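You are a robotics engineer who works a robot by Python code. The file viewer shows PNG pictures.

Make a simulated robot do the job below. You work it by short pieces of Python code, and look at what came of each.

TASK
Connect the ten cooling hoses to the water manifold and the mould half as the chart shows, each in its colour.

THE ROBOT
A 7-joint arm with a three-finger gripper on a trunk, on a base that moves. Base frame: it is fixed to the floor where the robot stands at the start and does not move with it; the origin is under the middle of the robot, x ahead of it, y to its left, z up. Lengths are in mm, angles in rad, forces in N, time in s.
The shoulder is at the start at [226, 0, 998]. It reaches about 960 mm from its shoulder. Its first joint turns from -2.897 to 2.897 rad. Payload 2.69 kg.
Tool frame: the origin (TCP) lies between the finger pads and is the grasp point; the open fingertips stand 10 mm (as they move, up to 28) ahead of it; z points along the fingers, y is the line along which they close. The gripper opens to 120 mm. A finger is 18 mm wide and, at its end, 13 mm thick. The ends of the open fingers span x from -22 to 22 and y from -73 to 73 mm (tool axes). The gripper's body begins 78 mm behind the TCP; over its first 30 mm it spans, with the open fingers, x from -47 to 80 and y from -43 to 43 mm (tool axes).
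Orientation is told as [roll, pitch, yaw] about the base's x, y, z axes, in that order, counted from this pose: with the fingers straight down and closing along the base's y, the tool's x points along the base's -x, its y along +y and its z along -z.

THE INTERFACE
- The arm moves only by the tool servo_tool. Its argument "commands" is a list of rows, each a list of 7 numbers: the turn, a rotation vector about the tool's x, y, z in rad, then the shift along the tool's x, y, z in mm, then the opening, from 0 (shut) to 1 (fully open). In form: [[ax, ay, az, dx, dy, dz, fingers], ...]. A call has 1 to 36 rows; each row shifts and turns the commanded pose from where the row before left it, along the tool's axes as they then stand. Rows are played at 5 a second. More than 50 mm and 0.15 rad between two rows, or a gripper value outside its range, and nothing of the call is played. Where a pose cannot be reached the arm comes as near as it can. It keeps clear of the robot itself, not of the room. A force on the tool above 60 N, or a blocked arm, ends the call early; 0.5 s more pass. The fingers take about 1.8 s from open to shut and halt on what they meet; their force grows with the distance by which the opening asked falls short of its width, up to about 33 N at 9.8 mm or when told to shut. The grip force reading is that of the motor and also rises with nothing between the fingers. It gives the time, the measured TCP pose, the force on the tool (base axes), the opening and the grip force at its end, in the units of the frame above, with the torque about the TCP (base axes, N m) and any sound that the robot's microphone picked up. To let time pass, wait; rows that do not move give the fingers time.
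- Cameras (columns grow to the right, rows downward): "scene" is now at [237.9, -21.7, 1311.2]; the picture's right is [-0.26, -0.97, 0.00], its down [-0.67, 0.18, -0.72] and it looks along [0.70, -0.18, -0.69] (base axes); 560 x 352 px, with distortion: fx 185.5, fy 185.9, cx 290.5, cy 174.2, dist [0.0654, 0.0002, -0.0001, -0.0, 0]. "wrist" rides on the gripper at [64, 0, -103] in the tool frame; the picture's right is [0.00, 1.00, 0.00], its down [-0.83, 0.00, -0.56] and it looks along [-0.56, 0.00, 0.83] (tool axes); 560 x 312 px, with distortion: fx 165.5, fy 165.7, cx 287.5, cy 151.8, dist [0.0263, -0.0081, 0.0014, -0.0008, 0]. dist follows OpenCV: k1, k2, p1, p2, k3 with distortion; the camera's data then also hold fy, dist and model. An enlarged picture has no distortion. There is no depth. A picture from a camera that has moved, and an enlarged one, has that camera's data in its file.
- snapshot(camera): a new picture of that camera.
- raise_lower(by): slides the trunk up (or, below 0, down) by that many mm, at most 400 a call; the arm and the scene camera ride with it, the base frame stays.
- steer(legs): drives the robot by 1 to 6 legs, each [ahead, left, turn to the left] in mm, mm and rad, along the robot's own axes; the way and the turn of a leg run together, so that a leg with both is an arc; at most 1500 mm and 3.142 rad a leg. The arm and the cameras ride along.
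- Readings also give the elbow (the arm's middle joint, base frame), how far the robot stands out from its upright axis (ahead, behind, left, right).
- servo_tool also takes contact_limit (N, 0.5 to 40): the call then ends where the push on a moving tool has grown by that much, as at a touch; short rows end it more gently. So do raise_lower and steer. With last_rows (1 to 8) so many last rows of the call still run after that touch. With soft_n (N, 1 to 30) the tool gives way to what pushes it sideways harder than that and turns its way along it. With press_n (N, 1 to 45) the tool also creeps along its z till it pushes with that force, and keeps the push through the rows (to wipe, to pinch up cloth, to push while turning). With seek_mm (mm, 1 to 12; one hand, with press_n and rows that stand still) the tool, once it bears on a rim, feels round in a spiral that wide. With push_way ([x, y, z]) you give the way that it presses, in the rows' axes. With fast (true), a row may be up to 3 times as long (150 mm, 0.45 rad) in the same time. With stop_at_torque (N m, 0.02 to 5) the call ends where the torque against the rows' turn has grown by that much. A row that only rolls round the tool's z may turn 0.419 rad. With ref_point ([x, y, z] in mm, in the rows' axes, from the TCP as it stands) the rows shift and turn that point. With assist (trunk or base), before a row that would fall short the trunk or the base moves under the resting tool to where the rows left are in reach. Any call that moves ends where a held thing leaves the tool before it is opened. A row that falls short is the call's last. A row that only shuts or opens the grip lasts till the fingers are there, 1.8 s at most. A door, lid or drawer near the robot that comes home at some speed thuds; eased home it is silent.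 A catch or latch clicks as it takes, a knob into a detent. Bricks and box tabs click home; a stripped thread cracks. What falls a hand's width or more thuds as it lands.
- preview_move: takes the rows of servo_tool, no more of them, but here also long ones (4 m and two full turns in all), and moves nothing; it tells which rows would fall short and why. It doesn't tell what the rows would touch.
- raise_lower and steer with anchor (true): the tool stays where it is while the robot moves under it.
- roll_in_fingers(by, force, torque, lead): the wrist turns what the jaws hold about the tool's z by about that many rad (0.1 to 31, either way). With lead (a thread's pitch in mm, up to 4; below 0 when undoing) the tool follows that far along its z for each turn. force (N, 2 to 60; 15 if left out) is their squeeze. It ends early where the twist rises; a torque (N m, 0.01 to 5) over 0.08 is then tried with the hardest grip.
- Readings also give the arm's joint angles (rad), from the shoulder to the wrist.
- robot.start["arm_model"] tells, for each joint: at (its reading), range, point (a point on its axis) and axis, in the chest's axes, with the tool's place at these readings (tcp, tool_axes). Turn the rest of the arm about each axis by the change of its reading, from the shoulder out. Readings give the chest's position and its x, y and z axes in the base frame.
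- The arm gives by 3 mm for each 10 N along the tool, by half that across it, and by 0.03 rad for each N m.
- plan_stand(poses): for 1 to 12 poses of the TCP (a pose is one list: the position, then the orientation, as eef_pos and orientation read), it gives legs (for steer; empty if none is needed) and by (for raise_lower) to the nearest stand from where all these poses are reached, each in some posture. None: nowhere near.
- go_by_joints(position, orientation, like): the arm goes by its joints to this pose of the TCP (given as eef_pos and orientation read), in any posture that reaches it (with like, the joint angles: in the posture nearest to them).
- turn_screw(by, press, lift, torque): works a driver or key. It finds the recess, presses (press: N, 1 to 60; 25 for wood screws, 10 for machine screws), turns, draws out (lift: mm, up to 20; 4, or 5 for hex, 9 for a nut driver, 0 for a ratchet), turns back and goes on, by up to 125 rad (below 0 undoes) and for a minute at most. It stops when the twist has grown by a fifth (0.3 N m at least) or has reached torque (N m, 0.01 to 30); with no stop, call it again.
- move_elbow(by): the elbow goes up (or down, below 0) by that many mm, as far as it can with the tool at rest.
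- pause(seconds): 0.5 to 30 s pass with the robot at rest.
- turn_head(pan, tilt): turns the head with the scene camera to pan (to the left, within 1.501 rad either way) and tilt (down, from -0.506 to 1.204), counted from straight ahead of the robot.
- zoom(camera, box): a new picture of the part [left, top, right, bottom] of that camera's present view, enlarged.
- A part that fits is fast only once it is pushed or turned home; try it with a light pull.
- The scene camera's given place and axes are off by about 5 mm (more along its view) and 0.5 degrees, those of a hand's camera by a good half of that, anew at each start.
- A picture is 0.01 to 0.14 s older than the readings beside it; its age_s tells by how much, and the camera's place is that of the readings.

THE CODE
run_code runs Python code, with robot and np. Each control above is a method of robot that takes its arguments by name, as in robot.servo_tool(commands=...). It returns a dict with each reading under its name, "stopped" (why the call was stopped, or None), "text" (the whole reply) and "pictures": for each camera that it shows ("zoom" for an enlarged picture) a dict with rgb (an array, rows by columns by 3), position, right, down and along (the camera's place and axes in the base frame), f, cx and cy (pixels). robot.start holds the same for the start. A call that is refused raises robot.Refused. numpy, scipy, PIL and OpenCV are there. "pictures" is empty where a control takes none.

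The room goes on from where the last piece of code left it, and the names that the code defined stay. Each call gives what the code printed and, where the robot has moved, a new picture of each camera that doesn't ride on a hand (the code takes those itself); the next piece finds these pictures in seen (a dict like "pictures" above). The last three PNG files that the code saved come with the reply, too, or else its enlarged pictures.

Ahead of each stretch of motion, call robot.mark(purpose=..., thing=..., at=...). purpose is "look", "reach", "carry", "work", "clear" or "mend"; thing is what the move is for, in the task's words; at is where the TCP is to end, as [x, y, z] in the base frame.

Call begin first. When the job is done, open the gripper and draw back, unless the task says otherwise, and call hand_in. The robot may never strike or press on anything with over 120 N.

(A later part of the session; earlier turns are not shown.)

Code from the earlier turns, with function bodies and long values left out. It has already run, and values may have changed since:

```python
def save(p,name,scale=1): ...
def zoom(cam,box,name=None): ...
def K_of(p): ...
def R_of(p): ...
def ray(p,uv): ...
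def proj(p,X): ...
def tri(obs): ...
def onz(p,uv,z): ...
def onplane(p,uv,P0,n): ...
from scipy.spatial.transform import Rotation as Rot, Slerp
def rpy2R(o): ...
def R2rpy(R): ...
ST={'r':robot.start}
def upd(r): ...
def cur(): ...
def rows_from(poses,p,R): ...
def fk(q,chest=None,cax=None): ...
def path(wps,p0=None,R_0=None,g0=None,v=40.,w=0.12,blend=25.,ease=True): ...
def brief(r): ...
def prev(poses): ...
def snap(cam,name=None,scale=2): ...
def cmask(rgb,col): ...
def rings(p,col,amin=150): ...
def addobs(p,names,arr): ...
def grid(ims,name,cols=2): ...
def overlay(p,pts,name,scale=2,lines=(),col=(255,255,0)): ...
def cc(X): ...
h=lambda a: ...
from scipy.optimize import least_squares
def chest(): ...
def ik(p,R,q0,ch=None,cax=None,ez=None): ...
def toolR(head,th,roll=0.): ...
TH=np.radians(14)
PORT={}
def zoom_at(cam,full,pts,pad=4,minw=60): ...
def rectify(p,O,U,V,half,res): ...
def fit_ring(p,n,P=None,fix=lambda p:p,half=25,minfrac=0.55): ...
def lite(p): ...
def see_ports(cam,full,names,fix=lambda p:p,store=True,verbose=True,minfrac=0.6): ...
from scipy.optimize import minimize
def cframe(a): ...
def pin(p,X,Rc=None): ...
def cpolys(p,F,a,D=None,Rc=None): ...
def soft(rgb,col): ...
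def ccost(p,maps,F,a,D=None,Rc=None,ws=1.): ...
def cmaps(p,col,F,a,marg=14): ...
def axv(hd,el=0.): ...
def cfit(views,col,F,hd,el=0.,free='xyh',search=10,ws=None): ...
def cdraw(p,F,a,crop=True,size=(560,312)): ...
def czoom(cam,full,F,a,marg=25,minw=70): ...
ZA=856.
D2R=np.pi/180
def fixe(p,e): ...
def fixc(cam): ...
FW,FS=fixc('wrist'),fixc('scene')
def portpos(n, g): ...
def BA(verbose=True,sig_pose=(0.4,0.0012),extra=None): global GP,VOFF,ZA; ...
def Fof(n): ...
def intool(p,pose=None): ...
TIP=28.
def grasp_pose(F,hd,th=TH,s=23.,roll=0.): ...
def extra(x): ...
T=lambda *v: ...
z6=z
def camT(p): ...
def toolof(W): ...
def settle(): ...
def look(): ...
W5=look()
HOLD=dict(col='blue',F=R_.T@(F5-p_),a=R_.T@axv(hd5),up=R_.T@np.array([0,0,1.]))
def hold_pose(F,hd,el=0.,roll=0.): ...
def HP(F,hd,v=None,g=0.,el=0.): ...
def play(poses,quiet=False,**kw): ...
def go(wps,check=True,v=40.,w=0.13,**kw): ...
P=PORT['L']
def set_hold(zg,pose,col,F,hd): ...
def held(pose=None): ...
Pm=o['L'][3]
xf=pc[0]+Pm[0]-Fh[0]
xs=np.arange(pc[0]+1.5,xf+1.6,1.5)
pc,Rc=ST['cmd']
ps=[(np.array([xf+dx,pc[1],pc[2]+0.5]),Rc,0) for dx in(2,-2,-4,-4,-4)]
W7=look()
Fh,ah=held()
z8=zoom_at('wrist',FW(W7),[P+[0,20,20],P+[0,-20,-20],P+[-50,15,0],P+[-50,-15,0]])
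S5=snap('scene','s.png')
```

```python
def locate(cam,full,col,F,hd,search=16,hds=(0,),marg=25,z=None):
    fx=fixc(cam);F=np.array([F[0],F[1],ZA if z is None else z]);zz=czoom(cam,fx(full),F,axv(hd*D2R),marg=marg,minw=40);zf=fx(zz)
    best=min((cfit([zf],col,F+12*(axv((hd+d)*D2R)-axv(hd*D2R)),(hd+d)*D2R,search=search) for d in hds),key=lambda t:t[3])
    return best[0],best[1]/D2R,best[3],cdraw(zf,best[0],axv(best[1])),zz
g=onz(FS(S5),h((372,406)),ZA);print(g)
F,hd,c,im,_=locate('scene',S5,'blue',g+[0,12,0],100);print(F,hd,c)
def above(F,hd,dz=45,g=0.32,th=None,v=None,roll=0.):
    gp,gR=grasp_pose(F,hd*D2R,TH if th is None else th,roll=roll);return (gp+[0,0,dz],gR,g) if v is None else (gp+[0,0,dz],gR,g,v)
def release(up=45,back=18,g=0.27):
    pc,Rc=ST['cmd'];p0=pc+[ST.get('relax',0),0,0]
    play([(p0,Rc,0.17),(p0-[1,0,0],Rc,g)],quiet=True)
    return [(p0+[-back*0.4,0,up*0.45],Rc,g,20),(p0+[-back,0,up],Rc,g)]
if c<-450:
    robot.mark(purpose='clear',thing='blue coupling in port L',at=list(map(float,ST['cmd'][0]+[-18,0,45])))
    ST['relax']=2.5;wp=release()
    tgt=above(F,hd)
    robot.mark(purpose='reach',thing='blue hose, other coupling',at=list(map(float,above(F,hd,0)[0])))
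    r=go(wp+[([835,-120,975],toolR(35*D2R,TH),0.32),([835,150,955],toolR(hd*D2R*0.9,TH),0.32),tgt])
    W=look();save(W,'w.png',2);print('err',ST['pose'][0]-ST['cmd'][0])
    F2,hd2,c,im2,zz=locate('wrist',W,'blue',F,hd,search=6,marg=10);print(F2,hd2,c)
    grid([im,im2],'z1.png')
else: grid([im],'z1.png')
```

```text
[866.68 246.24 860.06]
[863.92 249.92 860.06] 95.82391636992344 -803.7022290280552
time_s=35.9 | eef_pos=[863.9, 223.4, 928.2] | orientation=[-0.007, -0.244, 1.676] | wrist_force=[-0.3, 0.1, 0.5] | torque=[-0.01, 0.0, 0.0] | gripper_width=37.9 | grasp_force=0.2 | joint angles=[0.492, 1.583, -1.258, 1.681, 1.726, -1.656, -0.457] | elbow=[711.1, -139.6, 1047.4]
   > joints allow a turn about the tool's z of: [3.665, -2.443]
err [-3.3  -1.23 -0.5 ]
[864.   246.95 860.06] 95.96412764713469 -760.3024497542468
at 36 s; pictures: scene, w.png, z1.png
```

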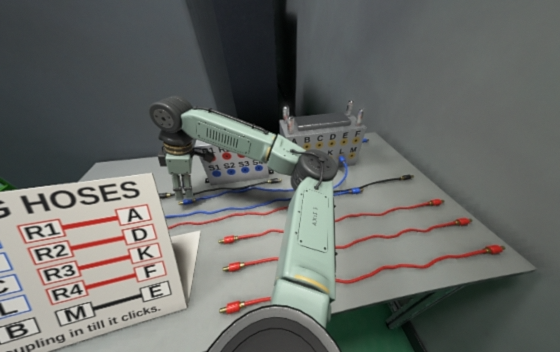

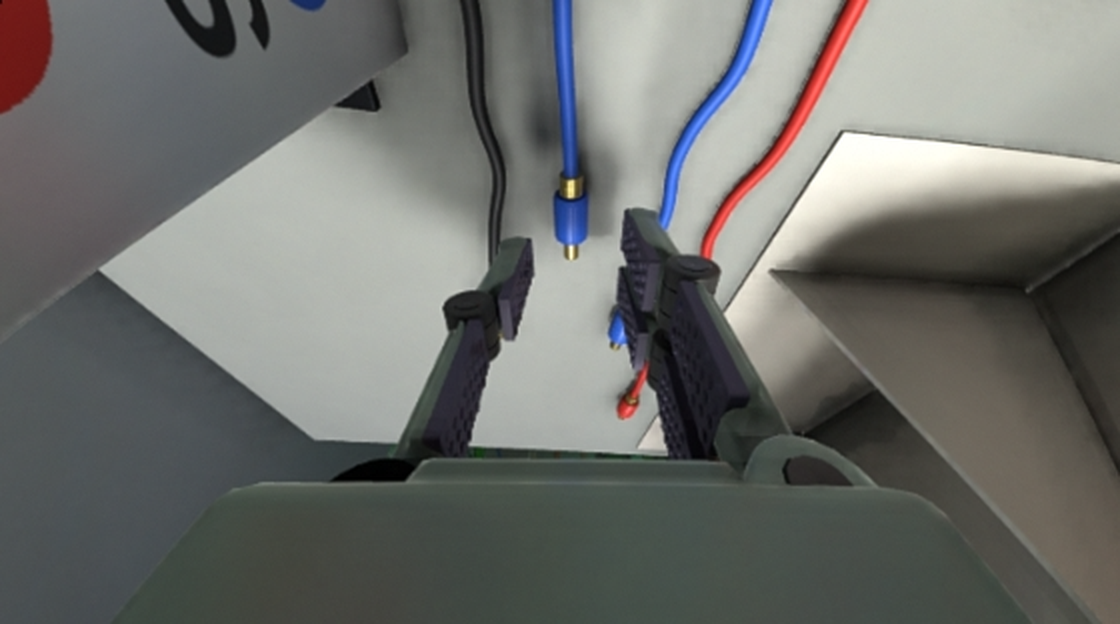

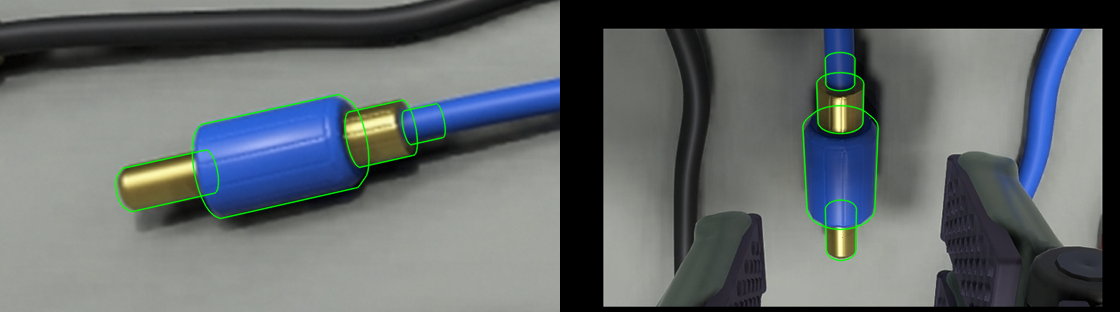

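```python
def corr(p,R):
    (pm,Rm),(pc,Rc)=ST['pose'],ST['cmd']
    return np.array(p)-(pm-pc),(Rc@Rm.T)@R
def pick(col,F,hd,th=None,s=23.3,g=0.32,dz=-0.4,roll=0.):
    gp,gR=grasp_pose(F,hd*D2R,TH if th is None else th,s,roll);gp,gR=corr(gp+[0,0,dz],gR)
    ps=path([(gp+[0,0,14],gR,g,22),(gp,gR,g,8)],*ST['cmd'])
    r=play(ps+[(gp,gR,0.22),(gp,gR,0.)])
    W=look();zg=czoom('wrist',FW(W),F,axv(hd*D2R),marg=5,minw=50)
    p_,R_=ST['pose'];Fg=p_+R_@np.array([-22.5,0.4,28.7]);Fg=np.array([Fg[0],Fg[1],ZA]) if th is None and roll==0 else F
    F5,h5,c=set_hold(zg,ST['pose'],col,Fg,hd*D2R);a=HOLD['a'];s_=HOLD['F'][0]/a[0]
    print('held F',F5,'hd',round(h5/D2R,1),'cost',round(c),'| tool F',HOLD['F'],'a',a*1000,'s',round(s_,1),'zg',round(HOLD['F'][2]-s_*a[2],1))
    HOLD['zg']=zg;HOLD['zpose']=ST['pose']
    return F5,h5/D2R,cdraw(FW(zg),F5,axv(h5))
F5,hd5,im=pick('blue',F2,hd2);grid([im],'z1.png')
```

```text
time_s=39.1 | eef_pos=[866.3, 220.0, 885.5] | orientation=[0.006, -0.249, 1.675] | wrist_force=[-0.4, -1.4, 0.0] | torque=[0.0, -0.03, 0.01] | gripper_width=18.8 | grasp_force=32.4 | joint angles=[0.51, 1.52, -1.319, 1.696, 1.672, -1.607, -0.482] | elbow=[706.5, -146.3, 1022.2]
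   > mean force: [0.43, 0.08, -0.35]
   > joints allow a turn about the tool's z of: [3.491, -2.443]
held F [863.94 251.15 860.06] hd 96.6 cost -660 | tool F [-24.76   0.56  32.41] a [-968.87    8.55  247.43] s 25.6 zg 26.1
at 39 s; pictures: scene, z1.png
```

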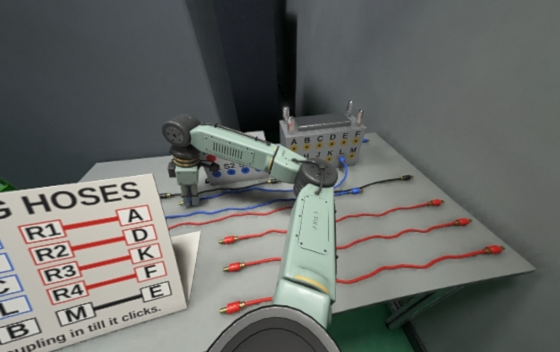

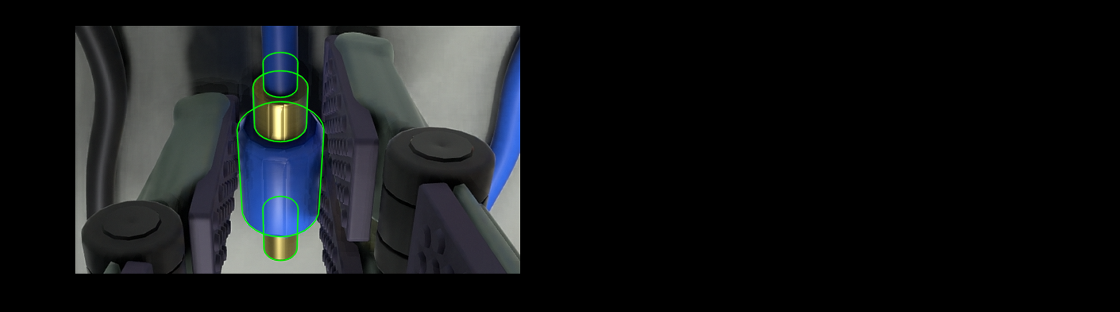

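```python
def rectheld(zg,pose,Ft,at,res=0.1):
    t=intool(FW(zg),pose);im,X=rectify(t,Ft-13*at,at,[0,1,0],(40,18),res);return im
F1=np.array([-22.11,0.41,28.75]);a1=np.array([-0.97,0,0.245])
imA=rectheld(z6,toolof(W5),F1,a1);imB=rectheld(HOLD['zg'],HOLD['zpose'],F1,a1)
grid([imA,imB],'z1.png',1)
for zz_,pose in[(z6,toolof(W5)),(HOLD['zg'],HOLD['zpose'])]:
    p_,R_=pose;F0=p_+R_@F1;a0=R_@a1
    Fz,hz,ez,c=cfit([FW(zz_)],'blue',F0,np.arctan2(a0[1],a0[0]),free='xyzh',search=0);print(R_.T@(Fz-p_),Fz,c)
print(ST['cmd'][0],ST['pose'][0],cur()[0]);print(ST['r']['text'])
Sx=snap('scene');Fs,hs,c,im,_=locate('scene',Sx,'blue',F5,hd5,search=0,marg=5);save(_,'z2.png',2)
```

```text
[-23.32   0.4   31.11] [ 882.51 -469.02  858.07] -644.5409398364019
[-25.26   0.55  33.21] [863.88 251.83 859.4 ] -643.8055192565428
[870.32 219.32 883.05] [867.97 219.39 885.33] [866.3 220.  885.5]
time_s: 39.1
eef_pos: [866.3, 220.0, 885.5]
orientation: [0.006, -0.249, 1.675]
wrist_force: [-0.4, -1.4, 0.0]
mean force: [0.43, 0.08, -0.35]
torque: [0.0, -0.03, 0.01]
gripper_width: 18.8
grasp_force: 32.4
joint angles: [0.51, 1.52, -1.319, 1.696, 1.672, -1.607, -0.482]
elbow: [706.5, -146.3, 1022.2]
joints allow a turn about the tool's z of: [3.491, -2.443]
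trunk travel left (down, up): [-608.0, 5.0]
robot x, y, heading: [151.2, 2.0, 0.001]
stands out: [771.0, 306.0, 306.0, 306.0]
chest position: [278.0, 0.4, 1033.1]
chest axes: [[1.0, 0.0001, 0.0], [-0.0001, 1.0, 0.0], [0.0, 0.0, 1.0]]
head pan, tilt: [-0.201, 0.723]
at 39 s; pictures: z1.png, z2.png
```

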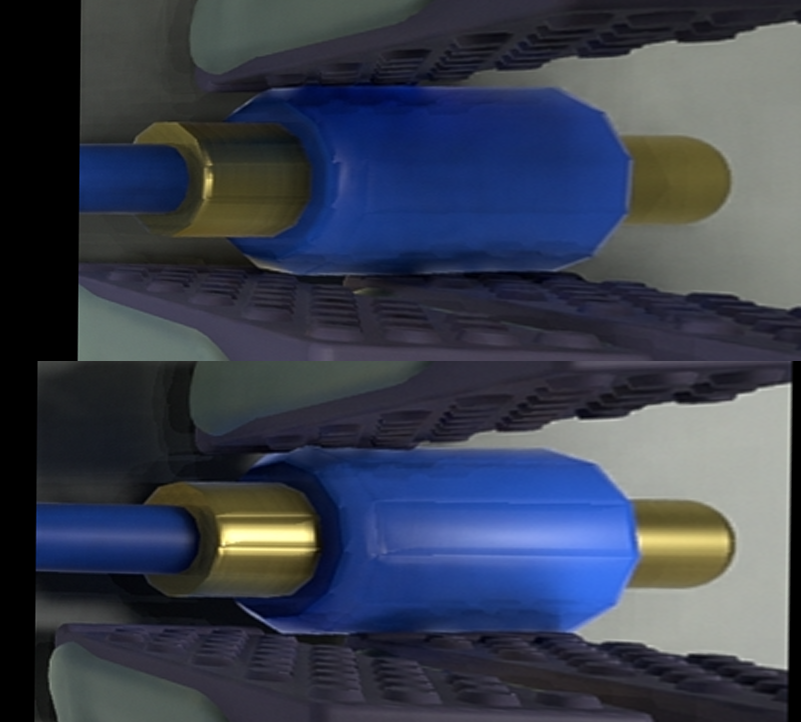

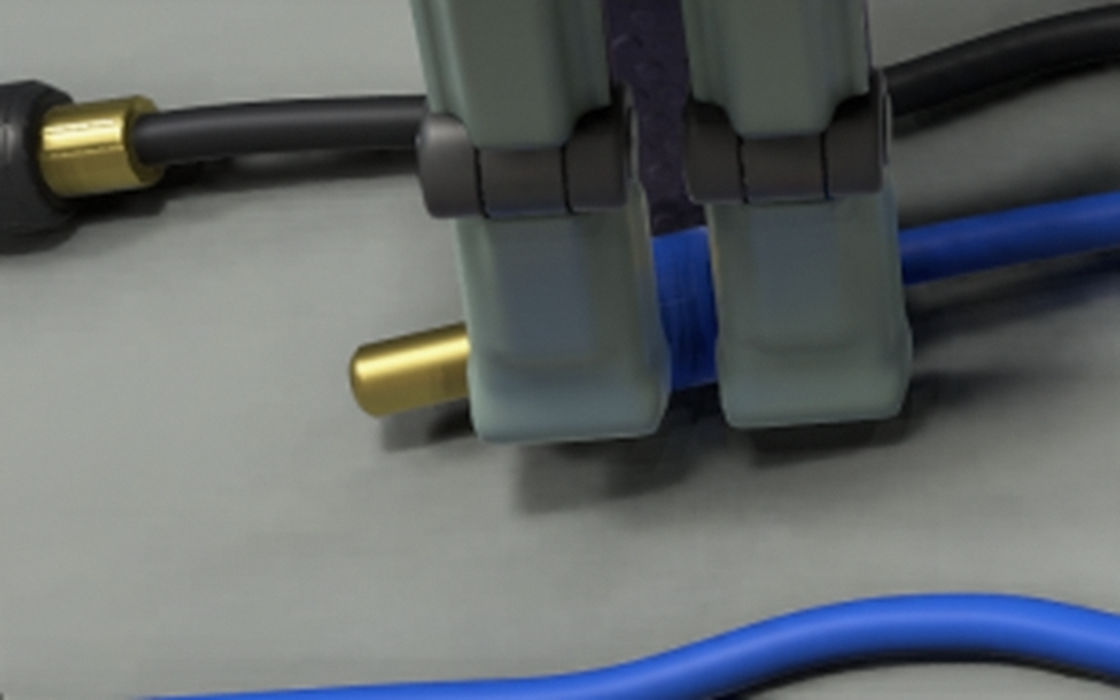

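```python
def after_grip(col,hd,Fguess=None):
    W=look();p_,R_=ST['pose']
    if Fguess is None: Fguess=p_+R_@np.array([-22.5,0.4,28.7])
    Fg=np.array([Fguess[0],Fguess[1],ZA]);zg=czoom('wrist',FW(W),Fg,axv(hd*D2R),marg=5,minw=50)
    F5,h5,c=set_hold(zg,ST['pose'],col,Fg,hd*D2R);a=HOLD['a'];s_=HOLD['F'][0]/a[0]
    Fz,hz,ez,c2=cfit([FW(zg)],col,F5,h5,free='xyzh',search=0)
    print('held F',F5,'hd',round(h5/D2R,1),'cost',round(c),'| tool F',HOLD['F'],'a',a*1000,'s',round(s_,1),'zg',round(HOLD['F'][2]-s_*a[2],1),'| free fit',R_.T@(Fz-p_),'TCP z',p_[2].round(1),'cmd z',ST['cmd'][0][2].round(1))
    HOLD['zg']=zg;HOLD['zpose']=ST['pose']
    return F5,h5/D2R,cdraw(FW(zg),F5,axv(h5))
def touch_close(ps,last,limit=2.5):
    "ps: descent poses; last: grip values played in place after the touch"
    p,R=ST['cmd'];rows=rows_from(ps,p,R)+[[0,0,0,0,0,0,g] for g in last]
    r=upd(robot.servo_tool(commands=rows,contact_limit=limit,last_rows=len(last)));brief(r);ST['g']=last[-1]
    off=ST['pose'][0]-ST['cmd'][0];e=ps[-1][0].copy()
    if r.get('stopped') or 'touch' in r['text'] or 'force on the tool changed' in r['text']:
        W=look();e[2]=ST['pose'][0][2]
    ST['cmd']=(e,ps[-1][1]);return r
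robot.mark(purpose='mend',thing='blue hose coupling, deeper grip',at=list(map(float,ST['pose'][0]+[0,1,-2.5])))
pc,Rc=ST['cmd'];p2=pc+axv(hd5*D2R)*0.8
play([(pc,Rc,0.23)],quiet=True)
r=touch_close([(p2+[0,0,-1.2*k],Rc,0.23) for k in range(1,7)],[0.0])
F5,hd5,im=after_grip('blue',hd5);grid([im],'z1.png')
```

```text
time_s=41.9 | eef_pos=[866.9, 221.3, 883.1] | orientation=[0.006, -0.249, 1.675] | wrist_force=[0.4, 0.0, 0.5] | torque=[-0.03, 0.0, 0.0] | gripper_width=18.9 | grasp_force=31.4 | joint angles=[0.508, 1.517, -1.323, 1.696, 1.669, -1.607, -0.48] | elbow=[703.6, -146.4, 1020.9]
   > mean force: [0.05, 0.3, 0.32]
   > joints allow a turn about the tool's z of: [3.491, -2.443]
   > a touch in row 4; it went on from row 7
held F [864.64 248.15 860.06] hd 96.3 cost -609 | tool F [-22.55   0.35  28.08] a [-969.42    3.67  245.38] s 23.3 zg 22.4 | free fit [-24.5    0.45  31.71] TCP z 881.7 cmd z 881.7
at 42 s; pictures: scene, z1.png
```

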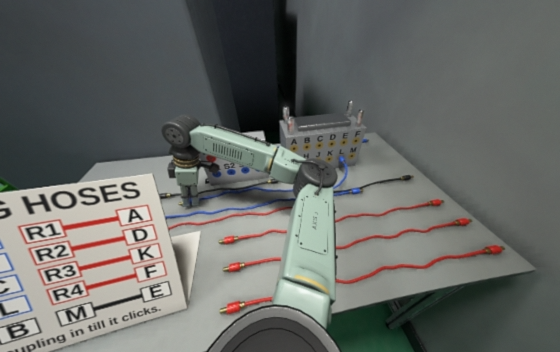

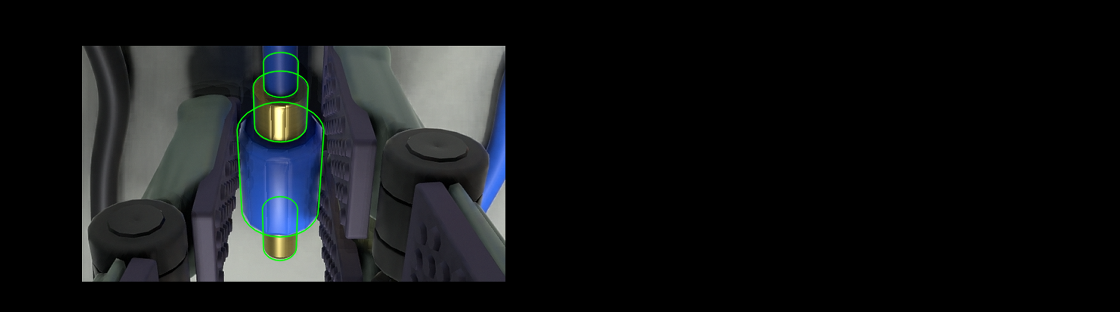

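```python
def set_hold(zg,pose,col,F,hd,th=None):
    p_,R_=pose;th=np.arccos(-R_[2,2]) if th is None else th
    hz=(TIP-(9.6-22*np.sin(th))/np.cos(th))*np.cos(th)-0.2
    zf=FW(zg);F=np.array([F[0],F[1],p_[2]-hz]);F5,hd5,el,c=cfit([zf],col,F,hd,search=0)
    HOLD.update(col=col,F=R_.T@(F5-p_),a=R_.T@axv(hd5),up=R_.T@np.array([0,0,1.]));return F5,hd5,c
F5,h5,c=set_hold(HOLD['zg'],HOLD['zpose'],'blue',F5,hd5*D2R);print(HOLD['F'],HOLD['a'])
def reloc(W,names=None,verbose=True):
    "pose of the tool relative to the port grid, from the rings in view"
    p_,R_=toolof(W);names=names or [n for n in PORT if np.linalg.norm(PORT[n]-p_)<230]
    o=see_ports('wrist',W,names,fix=FW,store=False,verbose=False,minfrac=0.45);fc=FW(W);c=fc['position']
    if not o: print('no ports seen');return None
    def res(x):
        r=[]
        for n,(uv,rad,fr,X) in o.items():
            v=Rot.from_rotvec(x[3:]).apply(X-c);cc=c+x[:3];t=(PORT[n][0]-cc[0])/v[0];Y=cc+t*v
            r+=[*((Y-PORT[n])[1:]/0.12*fr**2),(rad*t-15.02)/0.05*fr**2]
        return np.r_[r,x[:3]/1.5,x[3:]/0.002]
    s=least_squares(res,np.zeros(6),loss='soft_l1',x_scale=[1,1,1,.002,.002,.002]);x=s.x;dR=Rot.from_rotvec(x[3:]).as_matrix()
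    if verbose: print('reloc',list(o),'shift',x[:3],'rot',x[3:]*1000,'cost',round(s.cost,1))
    ST['pose']=(c+x[:3]+dR@(p_-c),dR@R_);ST['dx']=(x[:3],dR,c);return o
def check_held(W):
    p0,R0_=toolof(W);Fh,ah=held((p0,R0_));zz=czoom('wrist',FW(W),Fh,ah,marg=5,minw=50);return cdraw(FW(zz),Fh,ah),zz
def lineup(n):
    W=look();reloc(W);Fh,ah=held();d=PORT[n]-(Fh+16*ah)
    print(n,'tip to port',d,'axis',ah*1000,'pose-cmd',ST['pose'][0]-ST['cmd'][0]);im,zz=check_held(W)
    return W,d,im
def pre_wps(n,gap=28):
    P=PORT[n];return [HP(P-[gap+24,0,0],0),HP(P-[gap,0,0],0,15)]
robot.mark(purpose='carry',thing='blue hose coupling to manifold port S4',at=list(map(float,HP(PORT['S4']-[28,0,0],0)[0])))
r=go([HP(F5+[-2,0,28],h5/D2R,20),HP([840,205,915],45),HP([850,80,915],8)]+pre_wps('S4'))
W,d,im=lineup('S4');save(W,'w.png',2);grid([im],'z1.png')
```

```text
[-23.17   0.41  29.33] [-0.97  0.01  0.25]
time_s=45.9 | eef_pos=[876.2, -8.5, 928.3] | orientation=[0.005, -0.249, -0.001] | wrist_force=[-0.9, 0.2, -1.6] | torque=[0.03, 0.0, -0.01] | gripper_width=18.9 | grasp_force=32.5 | joint angles=[1.0, 1.655, -1.288, 1.96, 1.553, -1.655, 0.963] | elbow=[598.6, -284.1, 1070.1]
   > joints allow a turn about the tool's z of: [2.094, -3.84]
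reloc ['S1', 'S2', 'S4', 'R1', 'G', 'H', 'A', 'B'] shift [-1.56  1.16 -0.11] rot [0.5  0.49 1.53] cost 4.1
S4 tip to port [14.85 -1.91 -0.28] axis [999.98   6.5    2.35] pose-cmd [-2.9   1.61  0.18]
at 47 s; pictures: scene, w.png, z1.png
```

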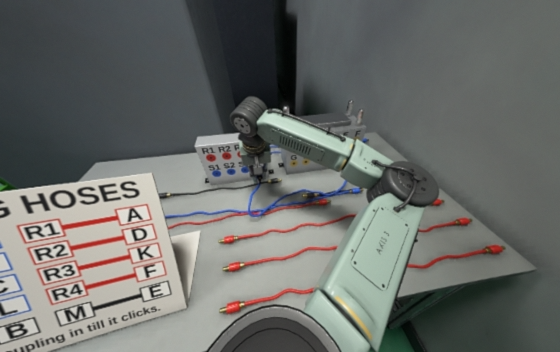

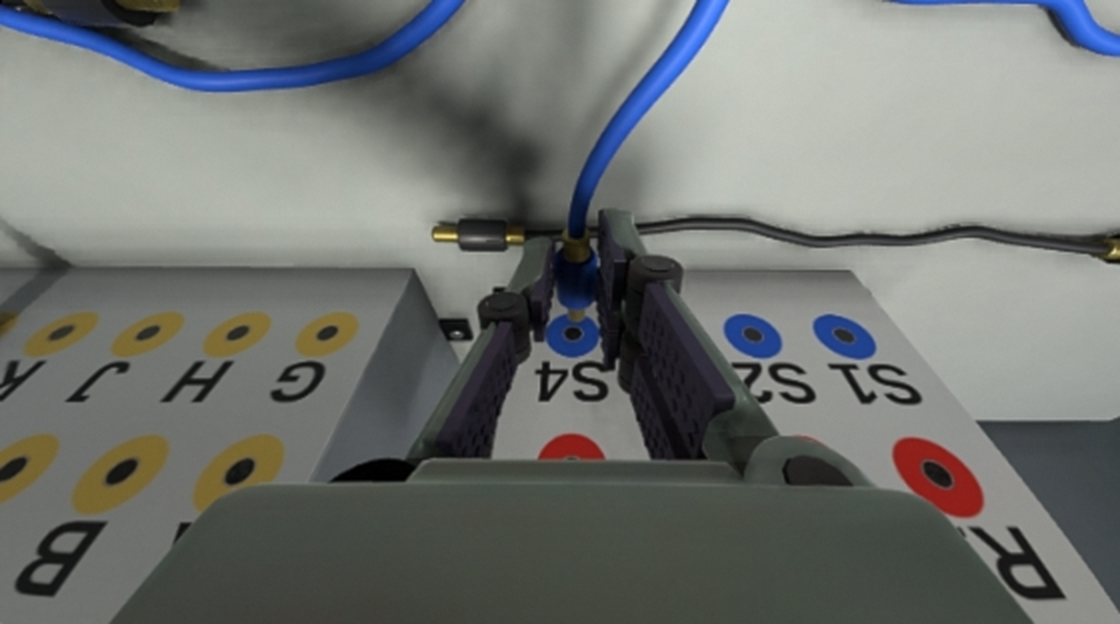

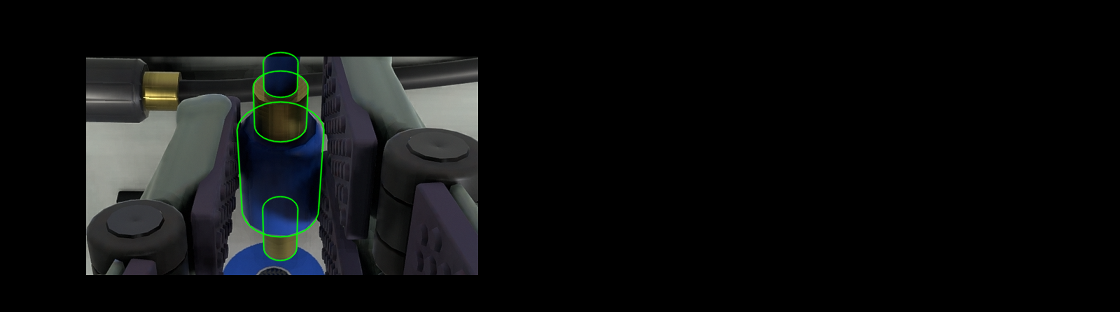

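```python
def push_in(n,d,name):
    pc,Rc=ST['cmd'];y,z_=pc[1]+d[1],pc[2]+d[2];xf=pc[0]+d[0]+16;ST['ins']=(xf,y,z_,Rc)
    robot.mark(purpose='work',thing=f'push {name} into port {n}',at=[float(xf),float(y),float(z_)])
    Q=lambda gap,dz=0:(np.array([xf-gap,y,z_+dz]),Rc,0.)
    g0=d[0]+16;gaps=[g for g in np.linspace(g0,18,max(2,int(np.ceil((g0-18)/4))+1))[1:]]+[15.5,13,10.5]
    r=play([Q(g) for g in gaps],contact_limit=5,quiet=True)
    if r.get('stopped'):
        brief(r);W=look();reloc(W);Fh,ah=held();gap=PORT[n]-Fh;print('met something, gap',gap)
        if gap[0]>13: return False
    r=play([Q(g) for g in(8,5,2,-1,-3.5,-6,-7,-7)],contact_limit=28);ok='snap' in r['text']
    if not ok:
        W=look();reloc(W);Fh,ah=held();print('NO SNAP, gap',PORT[n]-Fh);return False
    return pull(n)
def pull(n):
    xf,y,z_,Rc=ST['ins'];Q=lambda gap:(np.array([xf-gap,y,z_]),Rc,0.)
    robot.mark(purpose='work',thing=f'light pull on the coupling in port {n}',at=[float(xf-3),float(y),float(z_)])
    r=play([Q(g) for g in(-1,3.5,3.5,3.5)],quiet=True);f=r.get('mean force',r['wrist_force'])
    W=look();reloc(W,verbose=False);Fh,ah=held();gap=PORT[n]-Fh;print('pull force',f,'gap',gap,[l for l in r['text'].split('\n') if 'heard' in l])
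    ST['relax']=2.5;ST['Wlast']=W
    return f[0]>3.5 and gap[0]<2.5
ok=push_in('S4',d,'blue coupling');print(ok)
S5=snap('scene');z=zoom('scene',[150,130,420,260],'z1.png');save(z,'z1.png',2)
```

```text
time_s=50.3 | eef_pos=[909.5, -10.2, 929.1] | orientation=[0.005, -0.232, 0.004] | wrist_force=[-16.2, 2.5, -1.3] | torque=[0.01, 0.41, 0.12] | gripper_width=18.9 | grasp_force=32.8 | joint angles=[0.935, 1.649, -1.304, 1.829, 1.539, -1.66, 0.887] | elbow=[618.3, -269.6, 1068.6]
   > joints allow a turn about the tool's z of: [2.094, -3.84]
   > heard: snap
pull force [10.08, 3.57, -1.5] gap [ 0.38 -0.19  1.1 ] []
True
at 51 s; pictures: scene, z1.png
```

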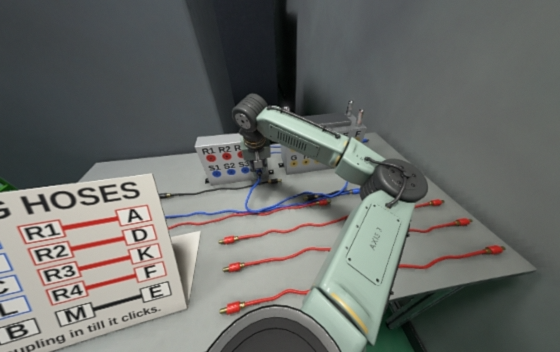

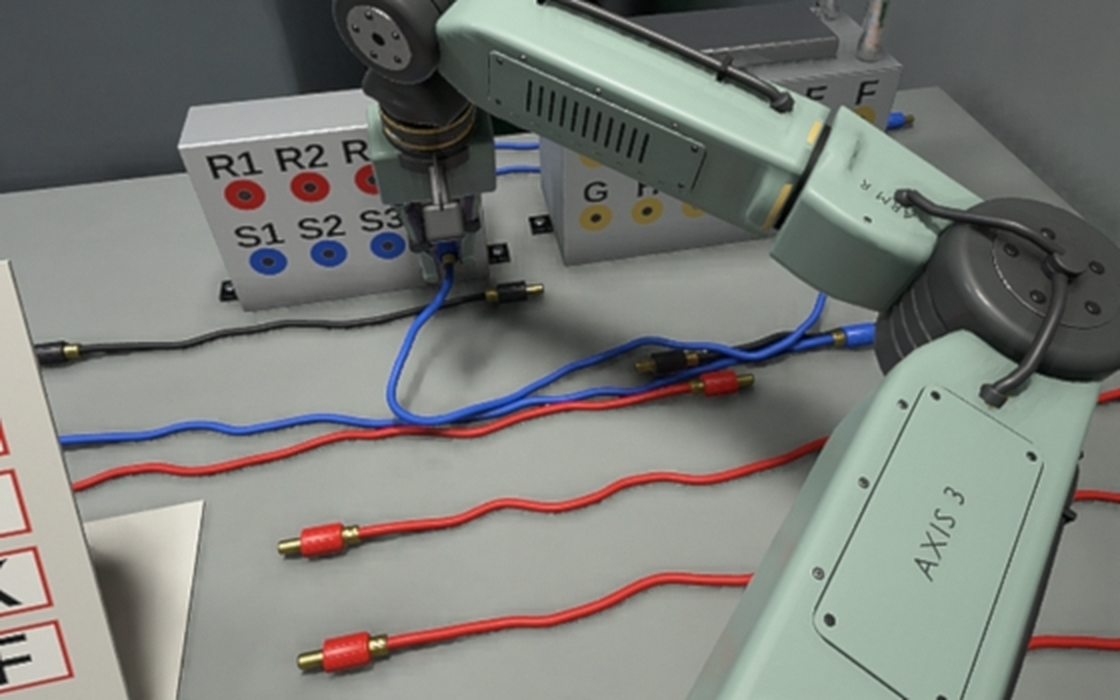

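```python
print(onz(FS(z),h((857,333)),ZA),onz(FS(z),h((718,382)),ZA),onz(FS(z),h((668,362)),ZA))
F=np.array([789.5,-353,ZA]);hd=-92
def leave(name):
    robot.mark(purpose='clear',thing=name,at=list(map(float,ST['cmd'][0]+[-18,0,45])));return release()
def hover(col,F,hd,via,name,dz=32,g=0.32,th=None,search=8,hds=(0,),roll=0.):
    robot.mark(purpose='reach',thing=name,at=list(map(float,above(F,hd,0,th=th,roll=roll)[0])))
    r=go(via+[above(F,hd,dz+25,g,th,roll=roll),above(F,hd,dz,g,th,20,roll=roll)])
    W=look();save(W,'w.png',2);print('pose-cmd',ST['pose'][0]-ST['cmd'][0],'eef-cmd',cur()[0]-ST['cmd'][0])
    F2,hd2,c,im2,zz=locate('wrist',W,col,F,hd,search=search,marg=18,hds=hds);print('seen',F2,round(hd2,1),round(c))
    grid([im2,zz['rgb']],'z1.png');return F2,hd2,c
wp=leave('blue coupling in port S4')
F2,hd2,c=hover('blue',F,hd,wp+[([820,-170,975],toolR(-45*D2R,TH),0.32)],'second blue hose, right coupling')
```

```text
[ 793.31 -340.23  860.06] [ 766.88 -206.86  860.06] [ 795.54 -173.82  860.06]
time_s=55.7 | eef_pos=[789.1, -324.2, 914.1] | orientation=[0.003, -0.238, -1.602] | wrist_force=[0.9, 0.4, 0.3] | torque=[-0.01, 0.0, -0.02] | gripper_width=38.4 | grasp_force=0.1 | joint angles=[1.494, 1.766, -1.44, 1.794, 1.562, -1.728, 1.895] | elbow=[439.8, -350.6, 1103.7]
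   > joints allow a turn about the tool's z of: [1.047, -4.887]
pose-cmd [-2.24  0.2  -0.84] eef-cmd [-1.4   0.11 -0.85]
seen [ 789.88 -353.27  860.06] -91.2 -756
at 56 s; pictures: scene, w.png, z1.png
```

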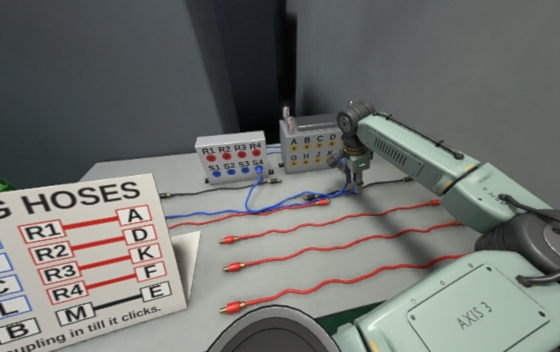

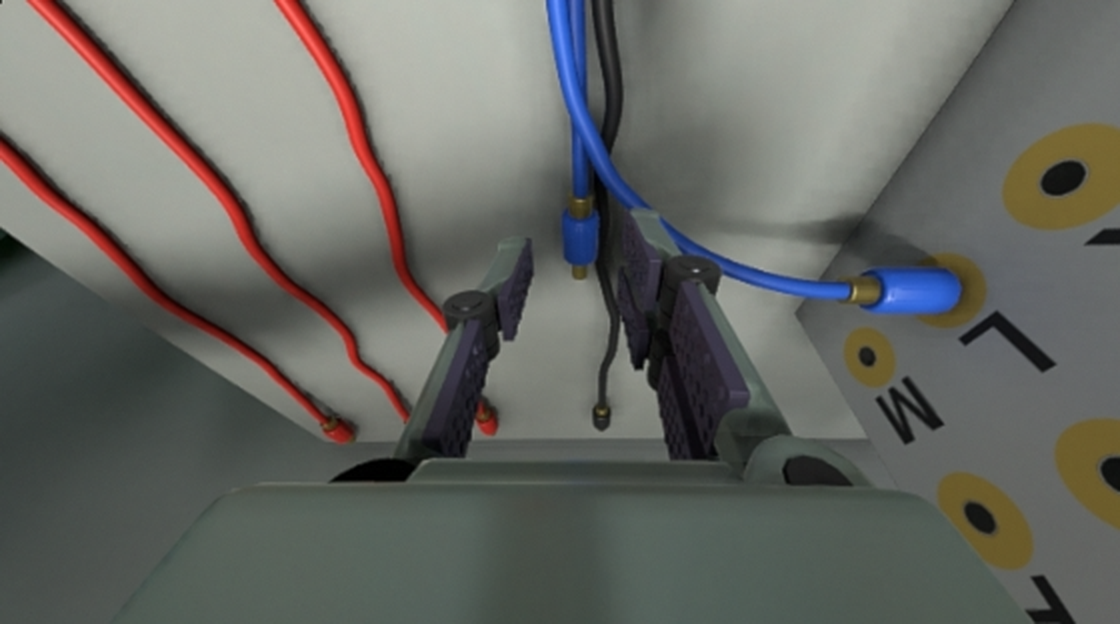

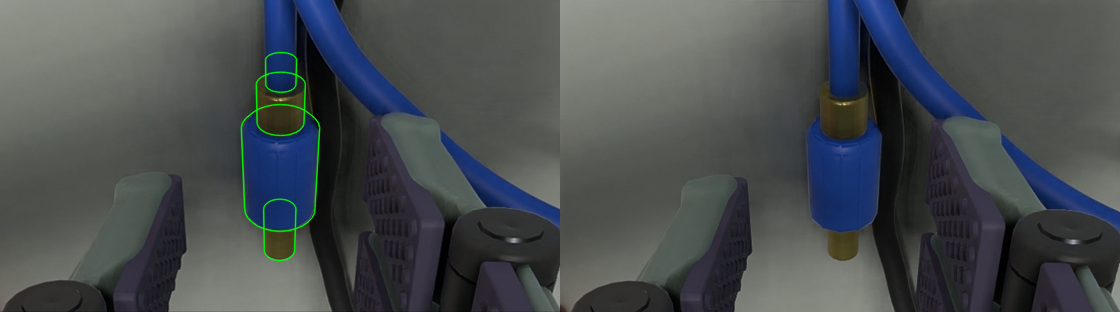

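```python
Wc=FW(W:=snap('wrist'))
for uv,zs in[((800,289),(900,)),((720,268),(885,895)),((670,235),(878,888)),((630,200),(872,882)),((600,160),(866,876)),((572,100),(862,870)),((556,20),(860,866))]:
    print(uv,[onz(Wc,h(uv),z_) for z_ in zs])
print('black',[onz(Wc,h(uv),854) for uv in[(603,10),(612,100),(601,170),(602,260),(613,320),(603,400)]])
Sx=snap('scene');zs=zoom('scene',[295,150,385,215]);save(zs,'z1.png',2)
```

```text
(800, 289) [array([ 885.35, -341.49,  900.  ])]
(720, 268) [array([ 855.61, -341.92,  885.  ]), array([ 850.1 , -333.02,  895.  ])]
(670, 235) [array([ 830.99, -327.68,  878.  ]), array([ 827.76, -320.41,  888.  ])]
(630, 200) [array([ 812.09, -313.18,  872.  ]), array([ 810.45, -307.35,  882.  ])]
(600, 160) [array([ 798.84, -298.13,  866.  ]), array([ 798.24, -293.65,  876.  ])]
(572, 100) [array([ 787.86, -277.18,  862.  ]), array([ 788.01, -274.88,  870.  ])]
(556, 20) [array([ 783.33, -254.61,  860.  ]), array([ 783.63, -253.86,  866.  ])]
black [array([ 799.02, -253.18,  854.  ]), array([ 803.6 , -279.84,  854.  ]), array([ 800.18, -308.12,  854.  ]), array([ 802.53, -361.8 ,  854.  ]), array([ 812.17, -416.52,  854.  ]), array([ 809.58, -537.47,  854.  ])]
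at 56 s; pictures: z1.png
```

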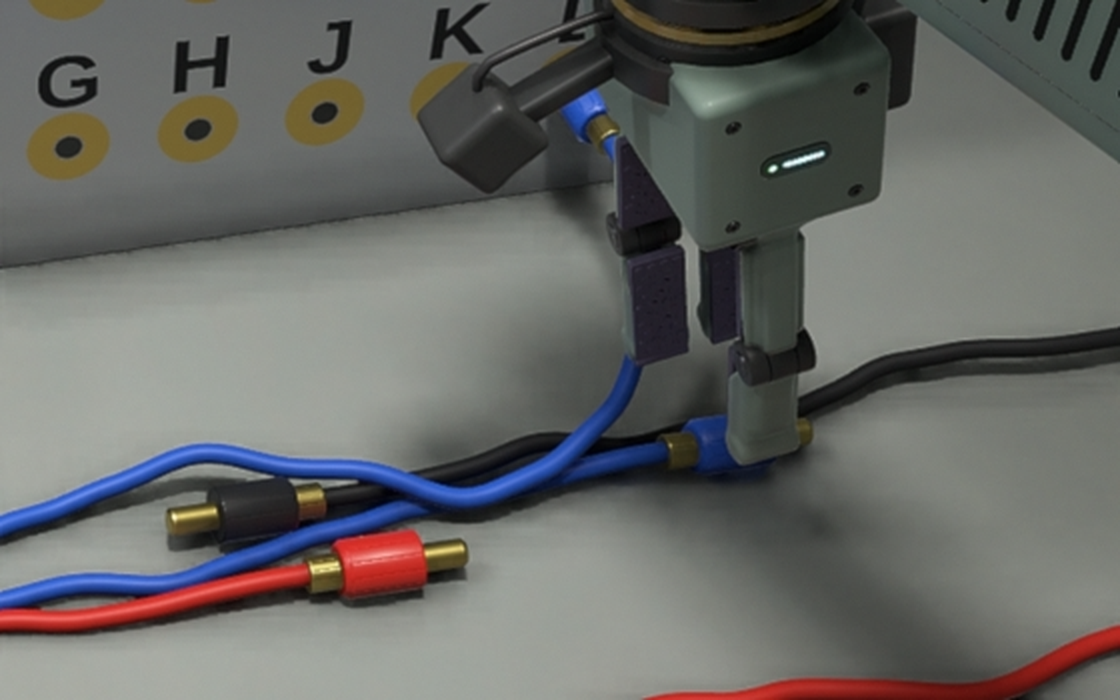

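```python
ZT=850.7
def cage(F,hd,hz=9.3,s=10.,th=0.):
    R=toolR(hd*D2R,th);p=np.array([F[0],F[1],ZT+hz+27.6])-s*axv(hd*D2R);return corr(p,R)
Fn=F2+[-46,2,0];hn=-103
robot.mark(purpose='work',thing='slide the blue coupling clear of the black hose',at=list(map(float,cage(Fn,hn)[0])))
c0=cage(F2,hd2);c1=cage(Fn,hn)
r=go([(c0[0]+[0,0,18],c0[1],0.25,15),(c0[0],c0[1],0.25,8),(c0[0],c0[1],0.165),(c0[0]*0.5+c1[0]*0.5,Slerp([0,1],Rot.from_matrix([c0[1],c1[1]]))(0.5).as_matrix(),0.165,12),(c1[0],c1[1],0.165,12)])
W=look();save(W,'w.png',2);F3,hd3,c,im2,zz=locate('wrist',W,'blue',Fn,hn,search=8,marg=18);print(F3,hd3,c)
Sx=snap('scene');zs=zoom('scene',[295,150,385,215]);grid([im2,zs['rgb']],'z1.png')
```

```text
time_s=57.9 | eef_pos=[747.1, -341.1, 888.6] | orientation=[0.006, -0.007, -1.799] | wrist_force=[0.5, -0.6, 0.1] | torque=[0.02, 0.03, -0.01] | gripper_width=19.7 | grasp_force=0.1 | joint angles=[1.639, 1.66, -1.412, 1.778, 1.682, -1.702, 1.953] | elbow=[389.4, -359.1, 1070.6]
   > joints allow a turn about the tool's z of: [1.047, -4.887]
[ 745.22 -349.94  860.06] -103.34022954477817 -847.151286922268
at 58 s; pictures: scene, w.png, z1.png
```

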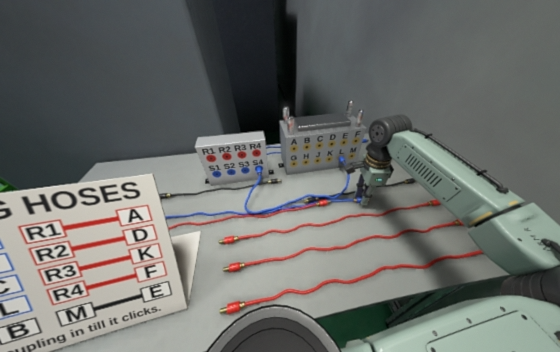

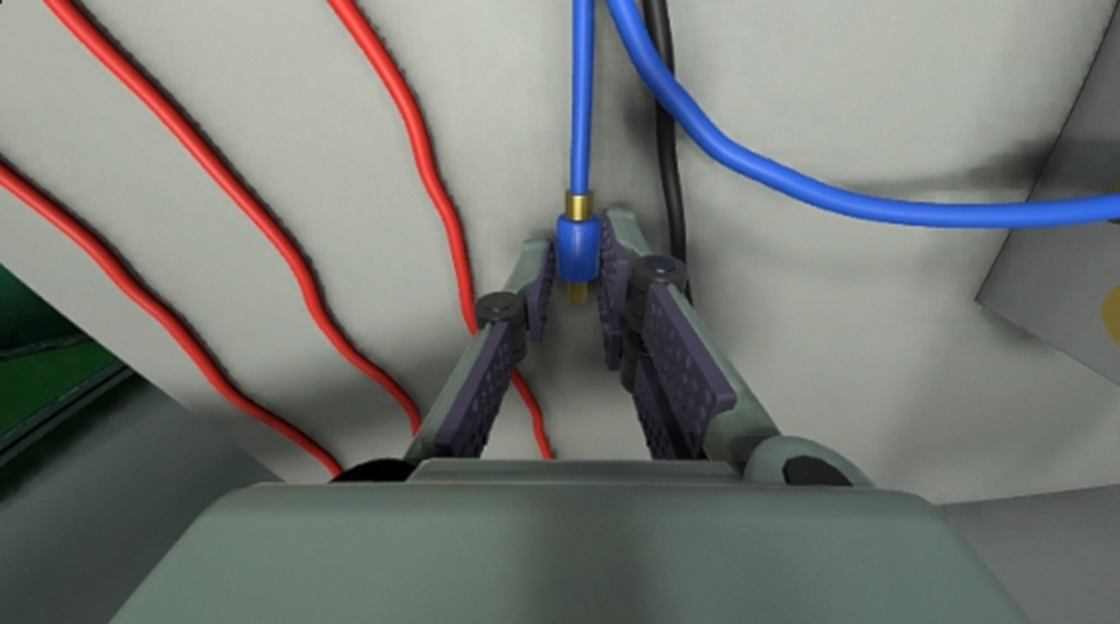

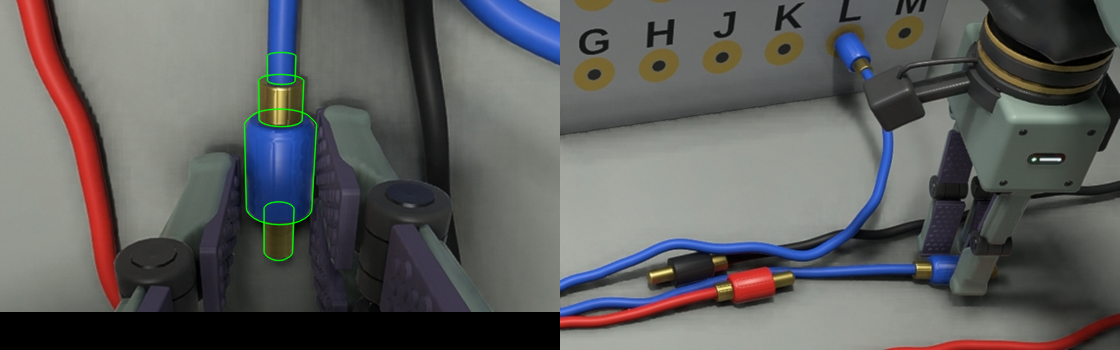

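```python
def pick(col,F,hd,th=None,s=23.3,g=0.29,roll=0.,name=None,limit=2.5,via=()):
    gp,gR=grasp_pose(F,hd*D2R,TH if th is None else th,s,roll);gp,gR=corr(gp,gR)
    if name: robot.mark(purpose='reach',thing=name,at=list(map(float,gp)))
    ps=path(list(via)+[(gp+[0,0,5],gR,g,9)],*ST['cmd'],ease=False)+[(gp+[0,0,5-1.5*k],gR,g) for k in range(1,8)]
    r=touch_close(ps,[0.],limit)
    return after_grip(col,hd,F)
def touch_close(ps,last,limit=2.5):
    p,R=ST['cmd'];rows=rows_from(ps,p,R)+[[0,0,0,0,0,0,g] for g in last]
    r=upd(robot.servo_tool(commands=rows,contact_limit=limit,last_rows=len(last)));brief(r);ST['g']=last[-1];e=ps[-1][0].copy()
    if 'a touch' in r['text'] or r.get('stopped'):
        W=look();e[2]=(ST['pose'][0][2]+r['eef_pos'][2])/2
    else: print('NO TOUCH')
    ST['cmd']=(e,ps[-1][1]);return r
pc,Rc=ST['cmd']
F5,hd5,im=pick('blue',F3,hd3,name='second blue hose, right coupling',via=[(pc+[0,0,1],Rc,0.27)]);grid([im],'z1.png')
```

```text
time_s=61.6 | eef_pos=[752.4, -321.2, 884.0] | orientation=[0.0, -0.246, -1.803] | wrist_force=[0.2, -0.3, 0.1] | torque=[-0.01, -0.01, -0.02] | gripper_width=19.2 | grasp_force=32.2 | joint angles=[1.564, 1.742, -1.494, 1.897, 1.552, -1.719, 2.128] | elbow=[414.2, -351.6, 1096.6]
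   > mean force: [0.1, -0.1, 0.09]
   > joints allow a turn about the tool's z of: [0.873, -5.061]
   > a touch in row 9; it went on from row 12
held F [ 745.3  -350.14  858.13] hd -104.7 cost -732 | tool F [-23.15  -0.05  29.15] a [-970.07  -22.17  241.82] s 23.9 zg 23.4 | free fit [-24.55  -0.07  31.72] TCP z 880.8 cmd z 882.4
at 62 s; pictures: scene, z1.png
```

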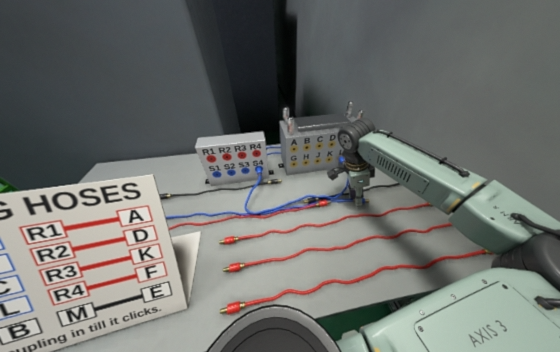

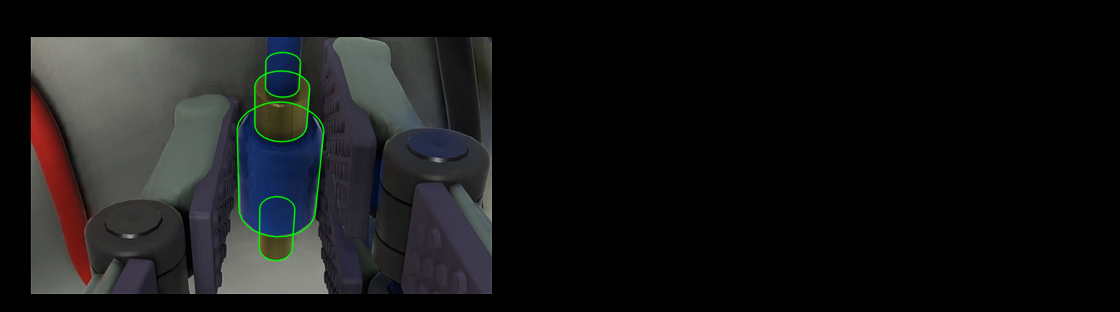

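```python
def refit_held(W,zz):
    p0,R0_=toolof(W);Fh,ah=held((p0,R0_));zf=FW(zz);col=HOLD['col'];Rc=R_of(zf)
    s,b,(x0,y0)=cmaps(zf,col,Fh,ah,marg=5);vf=(pin(zf,np.array([Fh-8*ah]))[0,1]-y0)*2
    b=b.copy();b[int(max(vf,0)):]=0.5
    up=R0_@HOLD['up'];u=np.cross(up,ah);u/=np.linalg.norm(u);w=(((Fh-zf['position'])@zf['along'])/zf['f']/2)**2
    def pose(d):
        a=ah+u*d[2]/20;a/=np.linalg.norm(a);return Fh-17*ah+d[0]*ah+d[1]*u+17*a,a
    f=lambda d:w*ccost(zf,(s,b,(x0,y0)),*pose(d),None,Rc,0.5 if col=='black' else 1.)
    r=minimize(f,np.zeros(3),method='Nelder-Mead',options=dict(initial_simplex=np.vstack([np.zeros(3),0.6*np.eye(3)]),xatol=0.02,fatol=0.05))
    F2,a2=pose(r.x);print('in-hand change: along %.1f side %.1f yaw %.1f deg, tip side %.1f'%(r.x[0],r.x[1],r.x[2]/20/D2R,(F2+16*a2-Fh-16*ah)@u),round(r.fun))
    return R0_.T@(F2-p0),R0_.T@a2
def lineup(n):
    W=look();reloc(W);Fh,ah=held();d=PORT[n]-(Fh+16*ah)
    print(n,'tip to port',d,'axis',ah*1000,'pose-cmd',ST['pose'][0]-ST['cmd'][0]);im,zz=check_held(W);ST['refit']=refit_held(W,zz)
    save(W,'w.png',2);grid([im,zz['rgb']],'z1.png')
    return d
def carry(n,via,name,**kw):
    robot.mark(purpose='carry',thing=f'{name} to port {n}',at=list(map(float,HP(PORT[n]-[28,0,0],0)[0])))
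    go(via+pre_wps(n),**kw);return lineup(n)
d=carry('J',[HP(F5+[-4,0,30],hd5,20),HP([765,-295,915],-55),HP([820,-248,914],-8)],'second blue hose coupling')
```

```text
time_s=65.8 | eef_pos=[876.9, -240.7, 928.3] | orientation=[0.002, -0.253, 0.023] | wrist_force=[-0.9, 0.1, -0.7] | torque=[-0.03, -0.01, 0.01] | gripper_width=19.2 | grasp_force=33.3 | joint angles=[1.368, 1.646, -1.321, 1.74, 1.599, -1.569, 0.361] | elbow=[479.3, -343.8, 1073.0]
   > joints allow a turn about the tool's z of: [2.618, -3.316]
reloc ['G', 'J', 'L', 'M', 'E', 'F'] shift [0.2  1.66 0.84] rot [ 0.87 -0.29 -1.11] cost 3.2
J tip to port [14.16 -0.36 -0.21] axis [999.98   0.08   6.03] pose-cmd [-2.3   0.35 -0.07]
in-hand change: along -0.0 side 0.3 yaw 0.3 deg, tip side 0.5 -629
at 66 s; pictures: scene, w.png, z1.png
```

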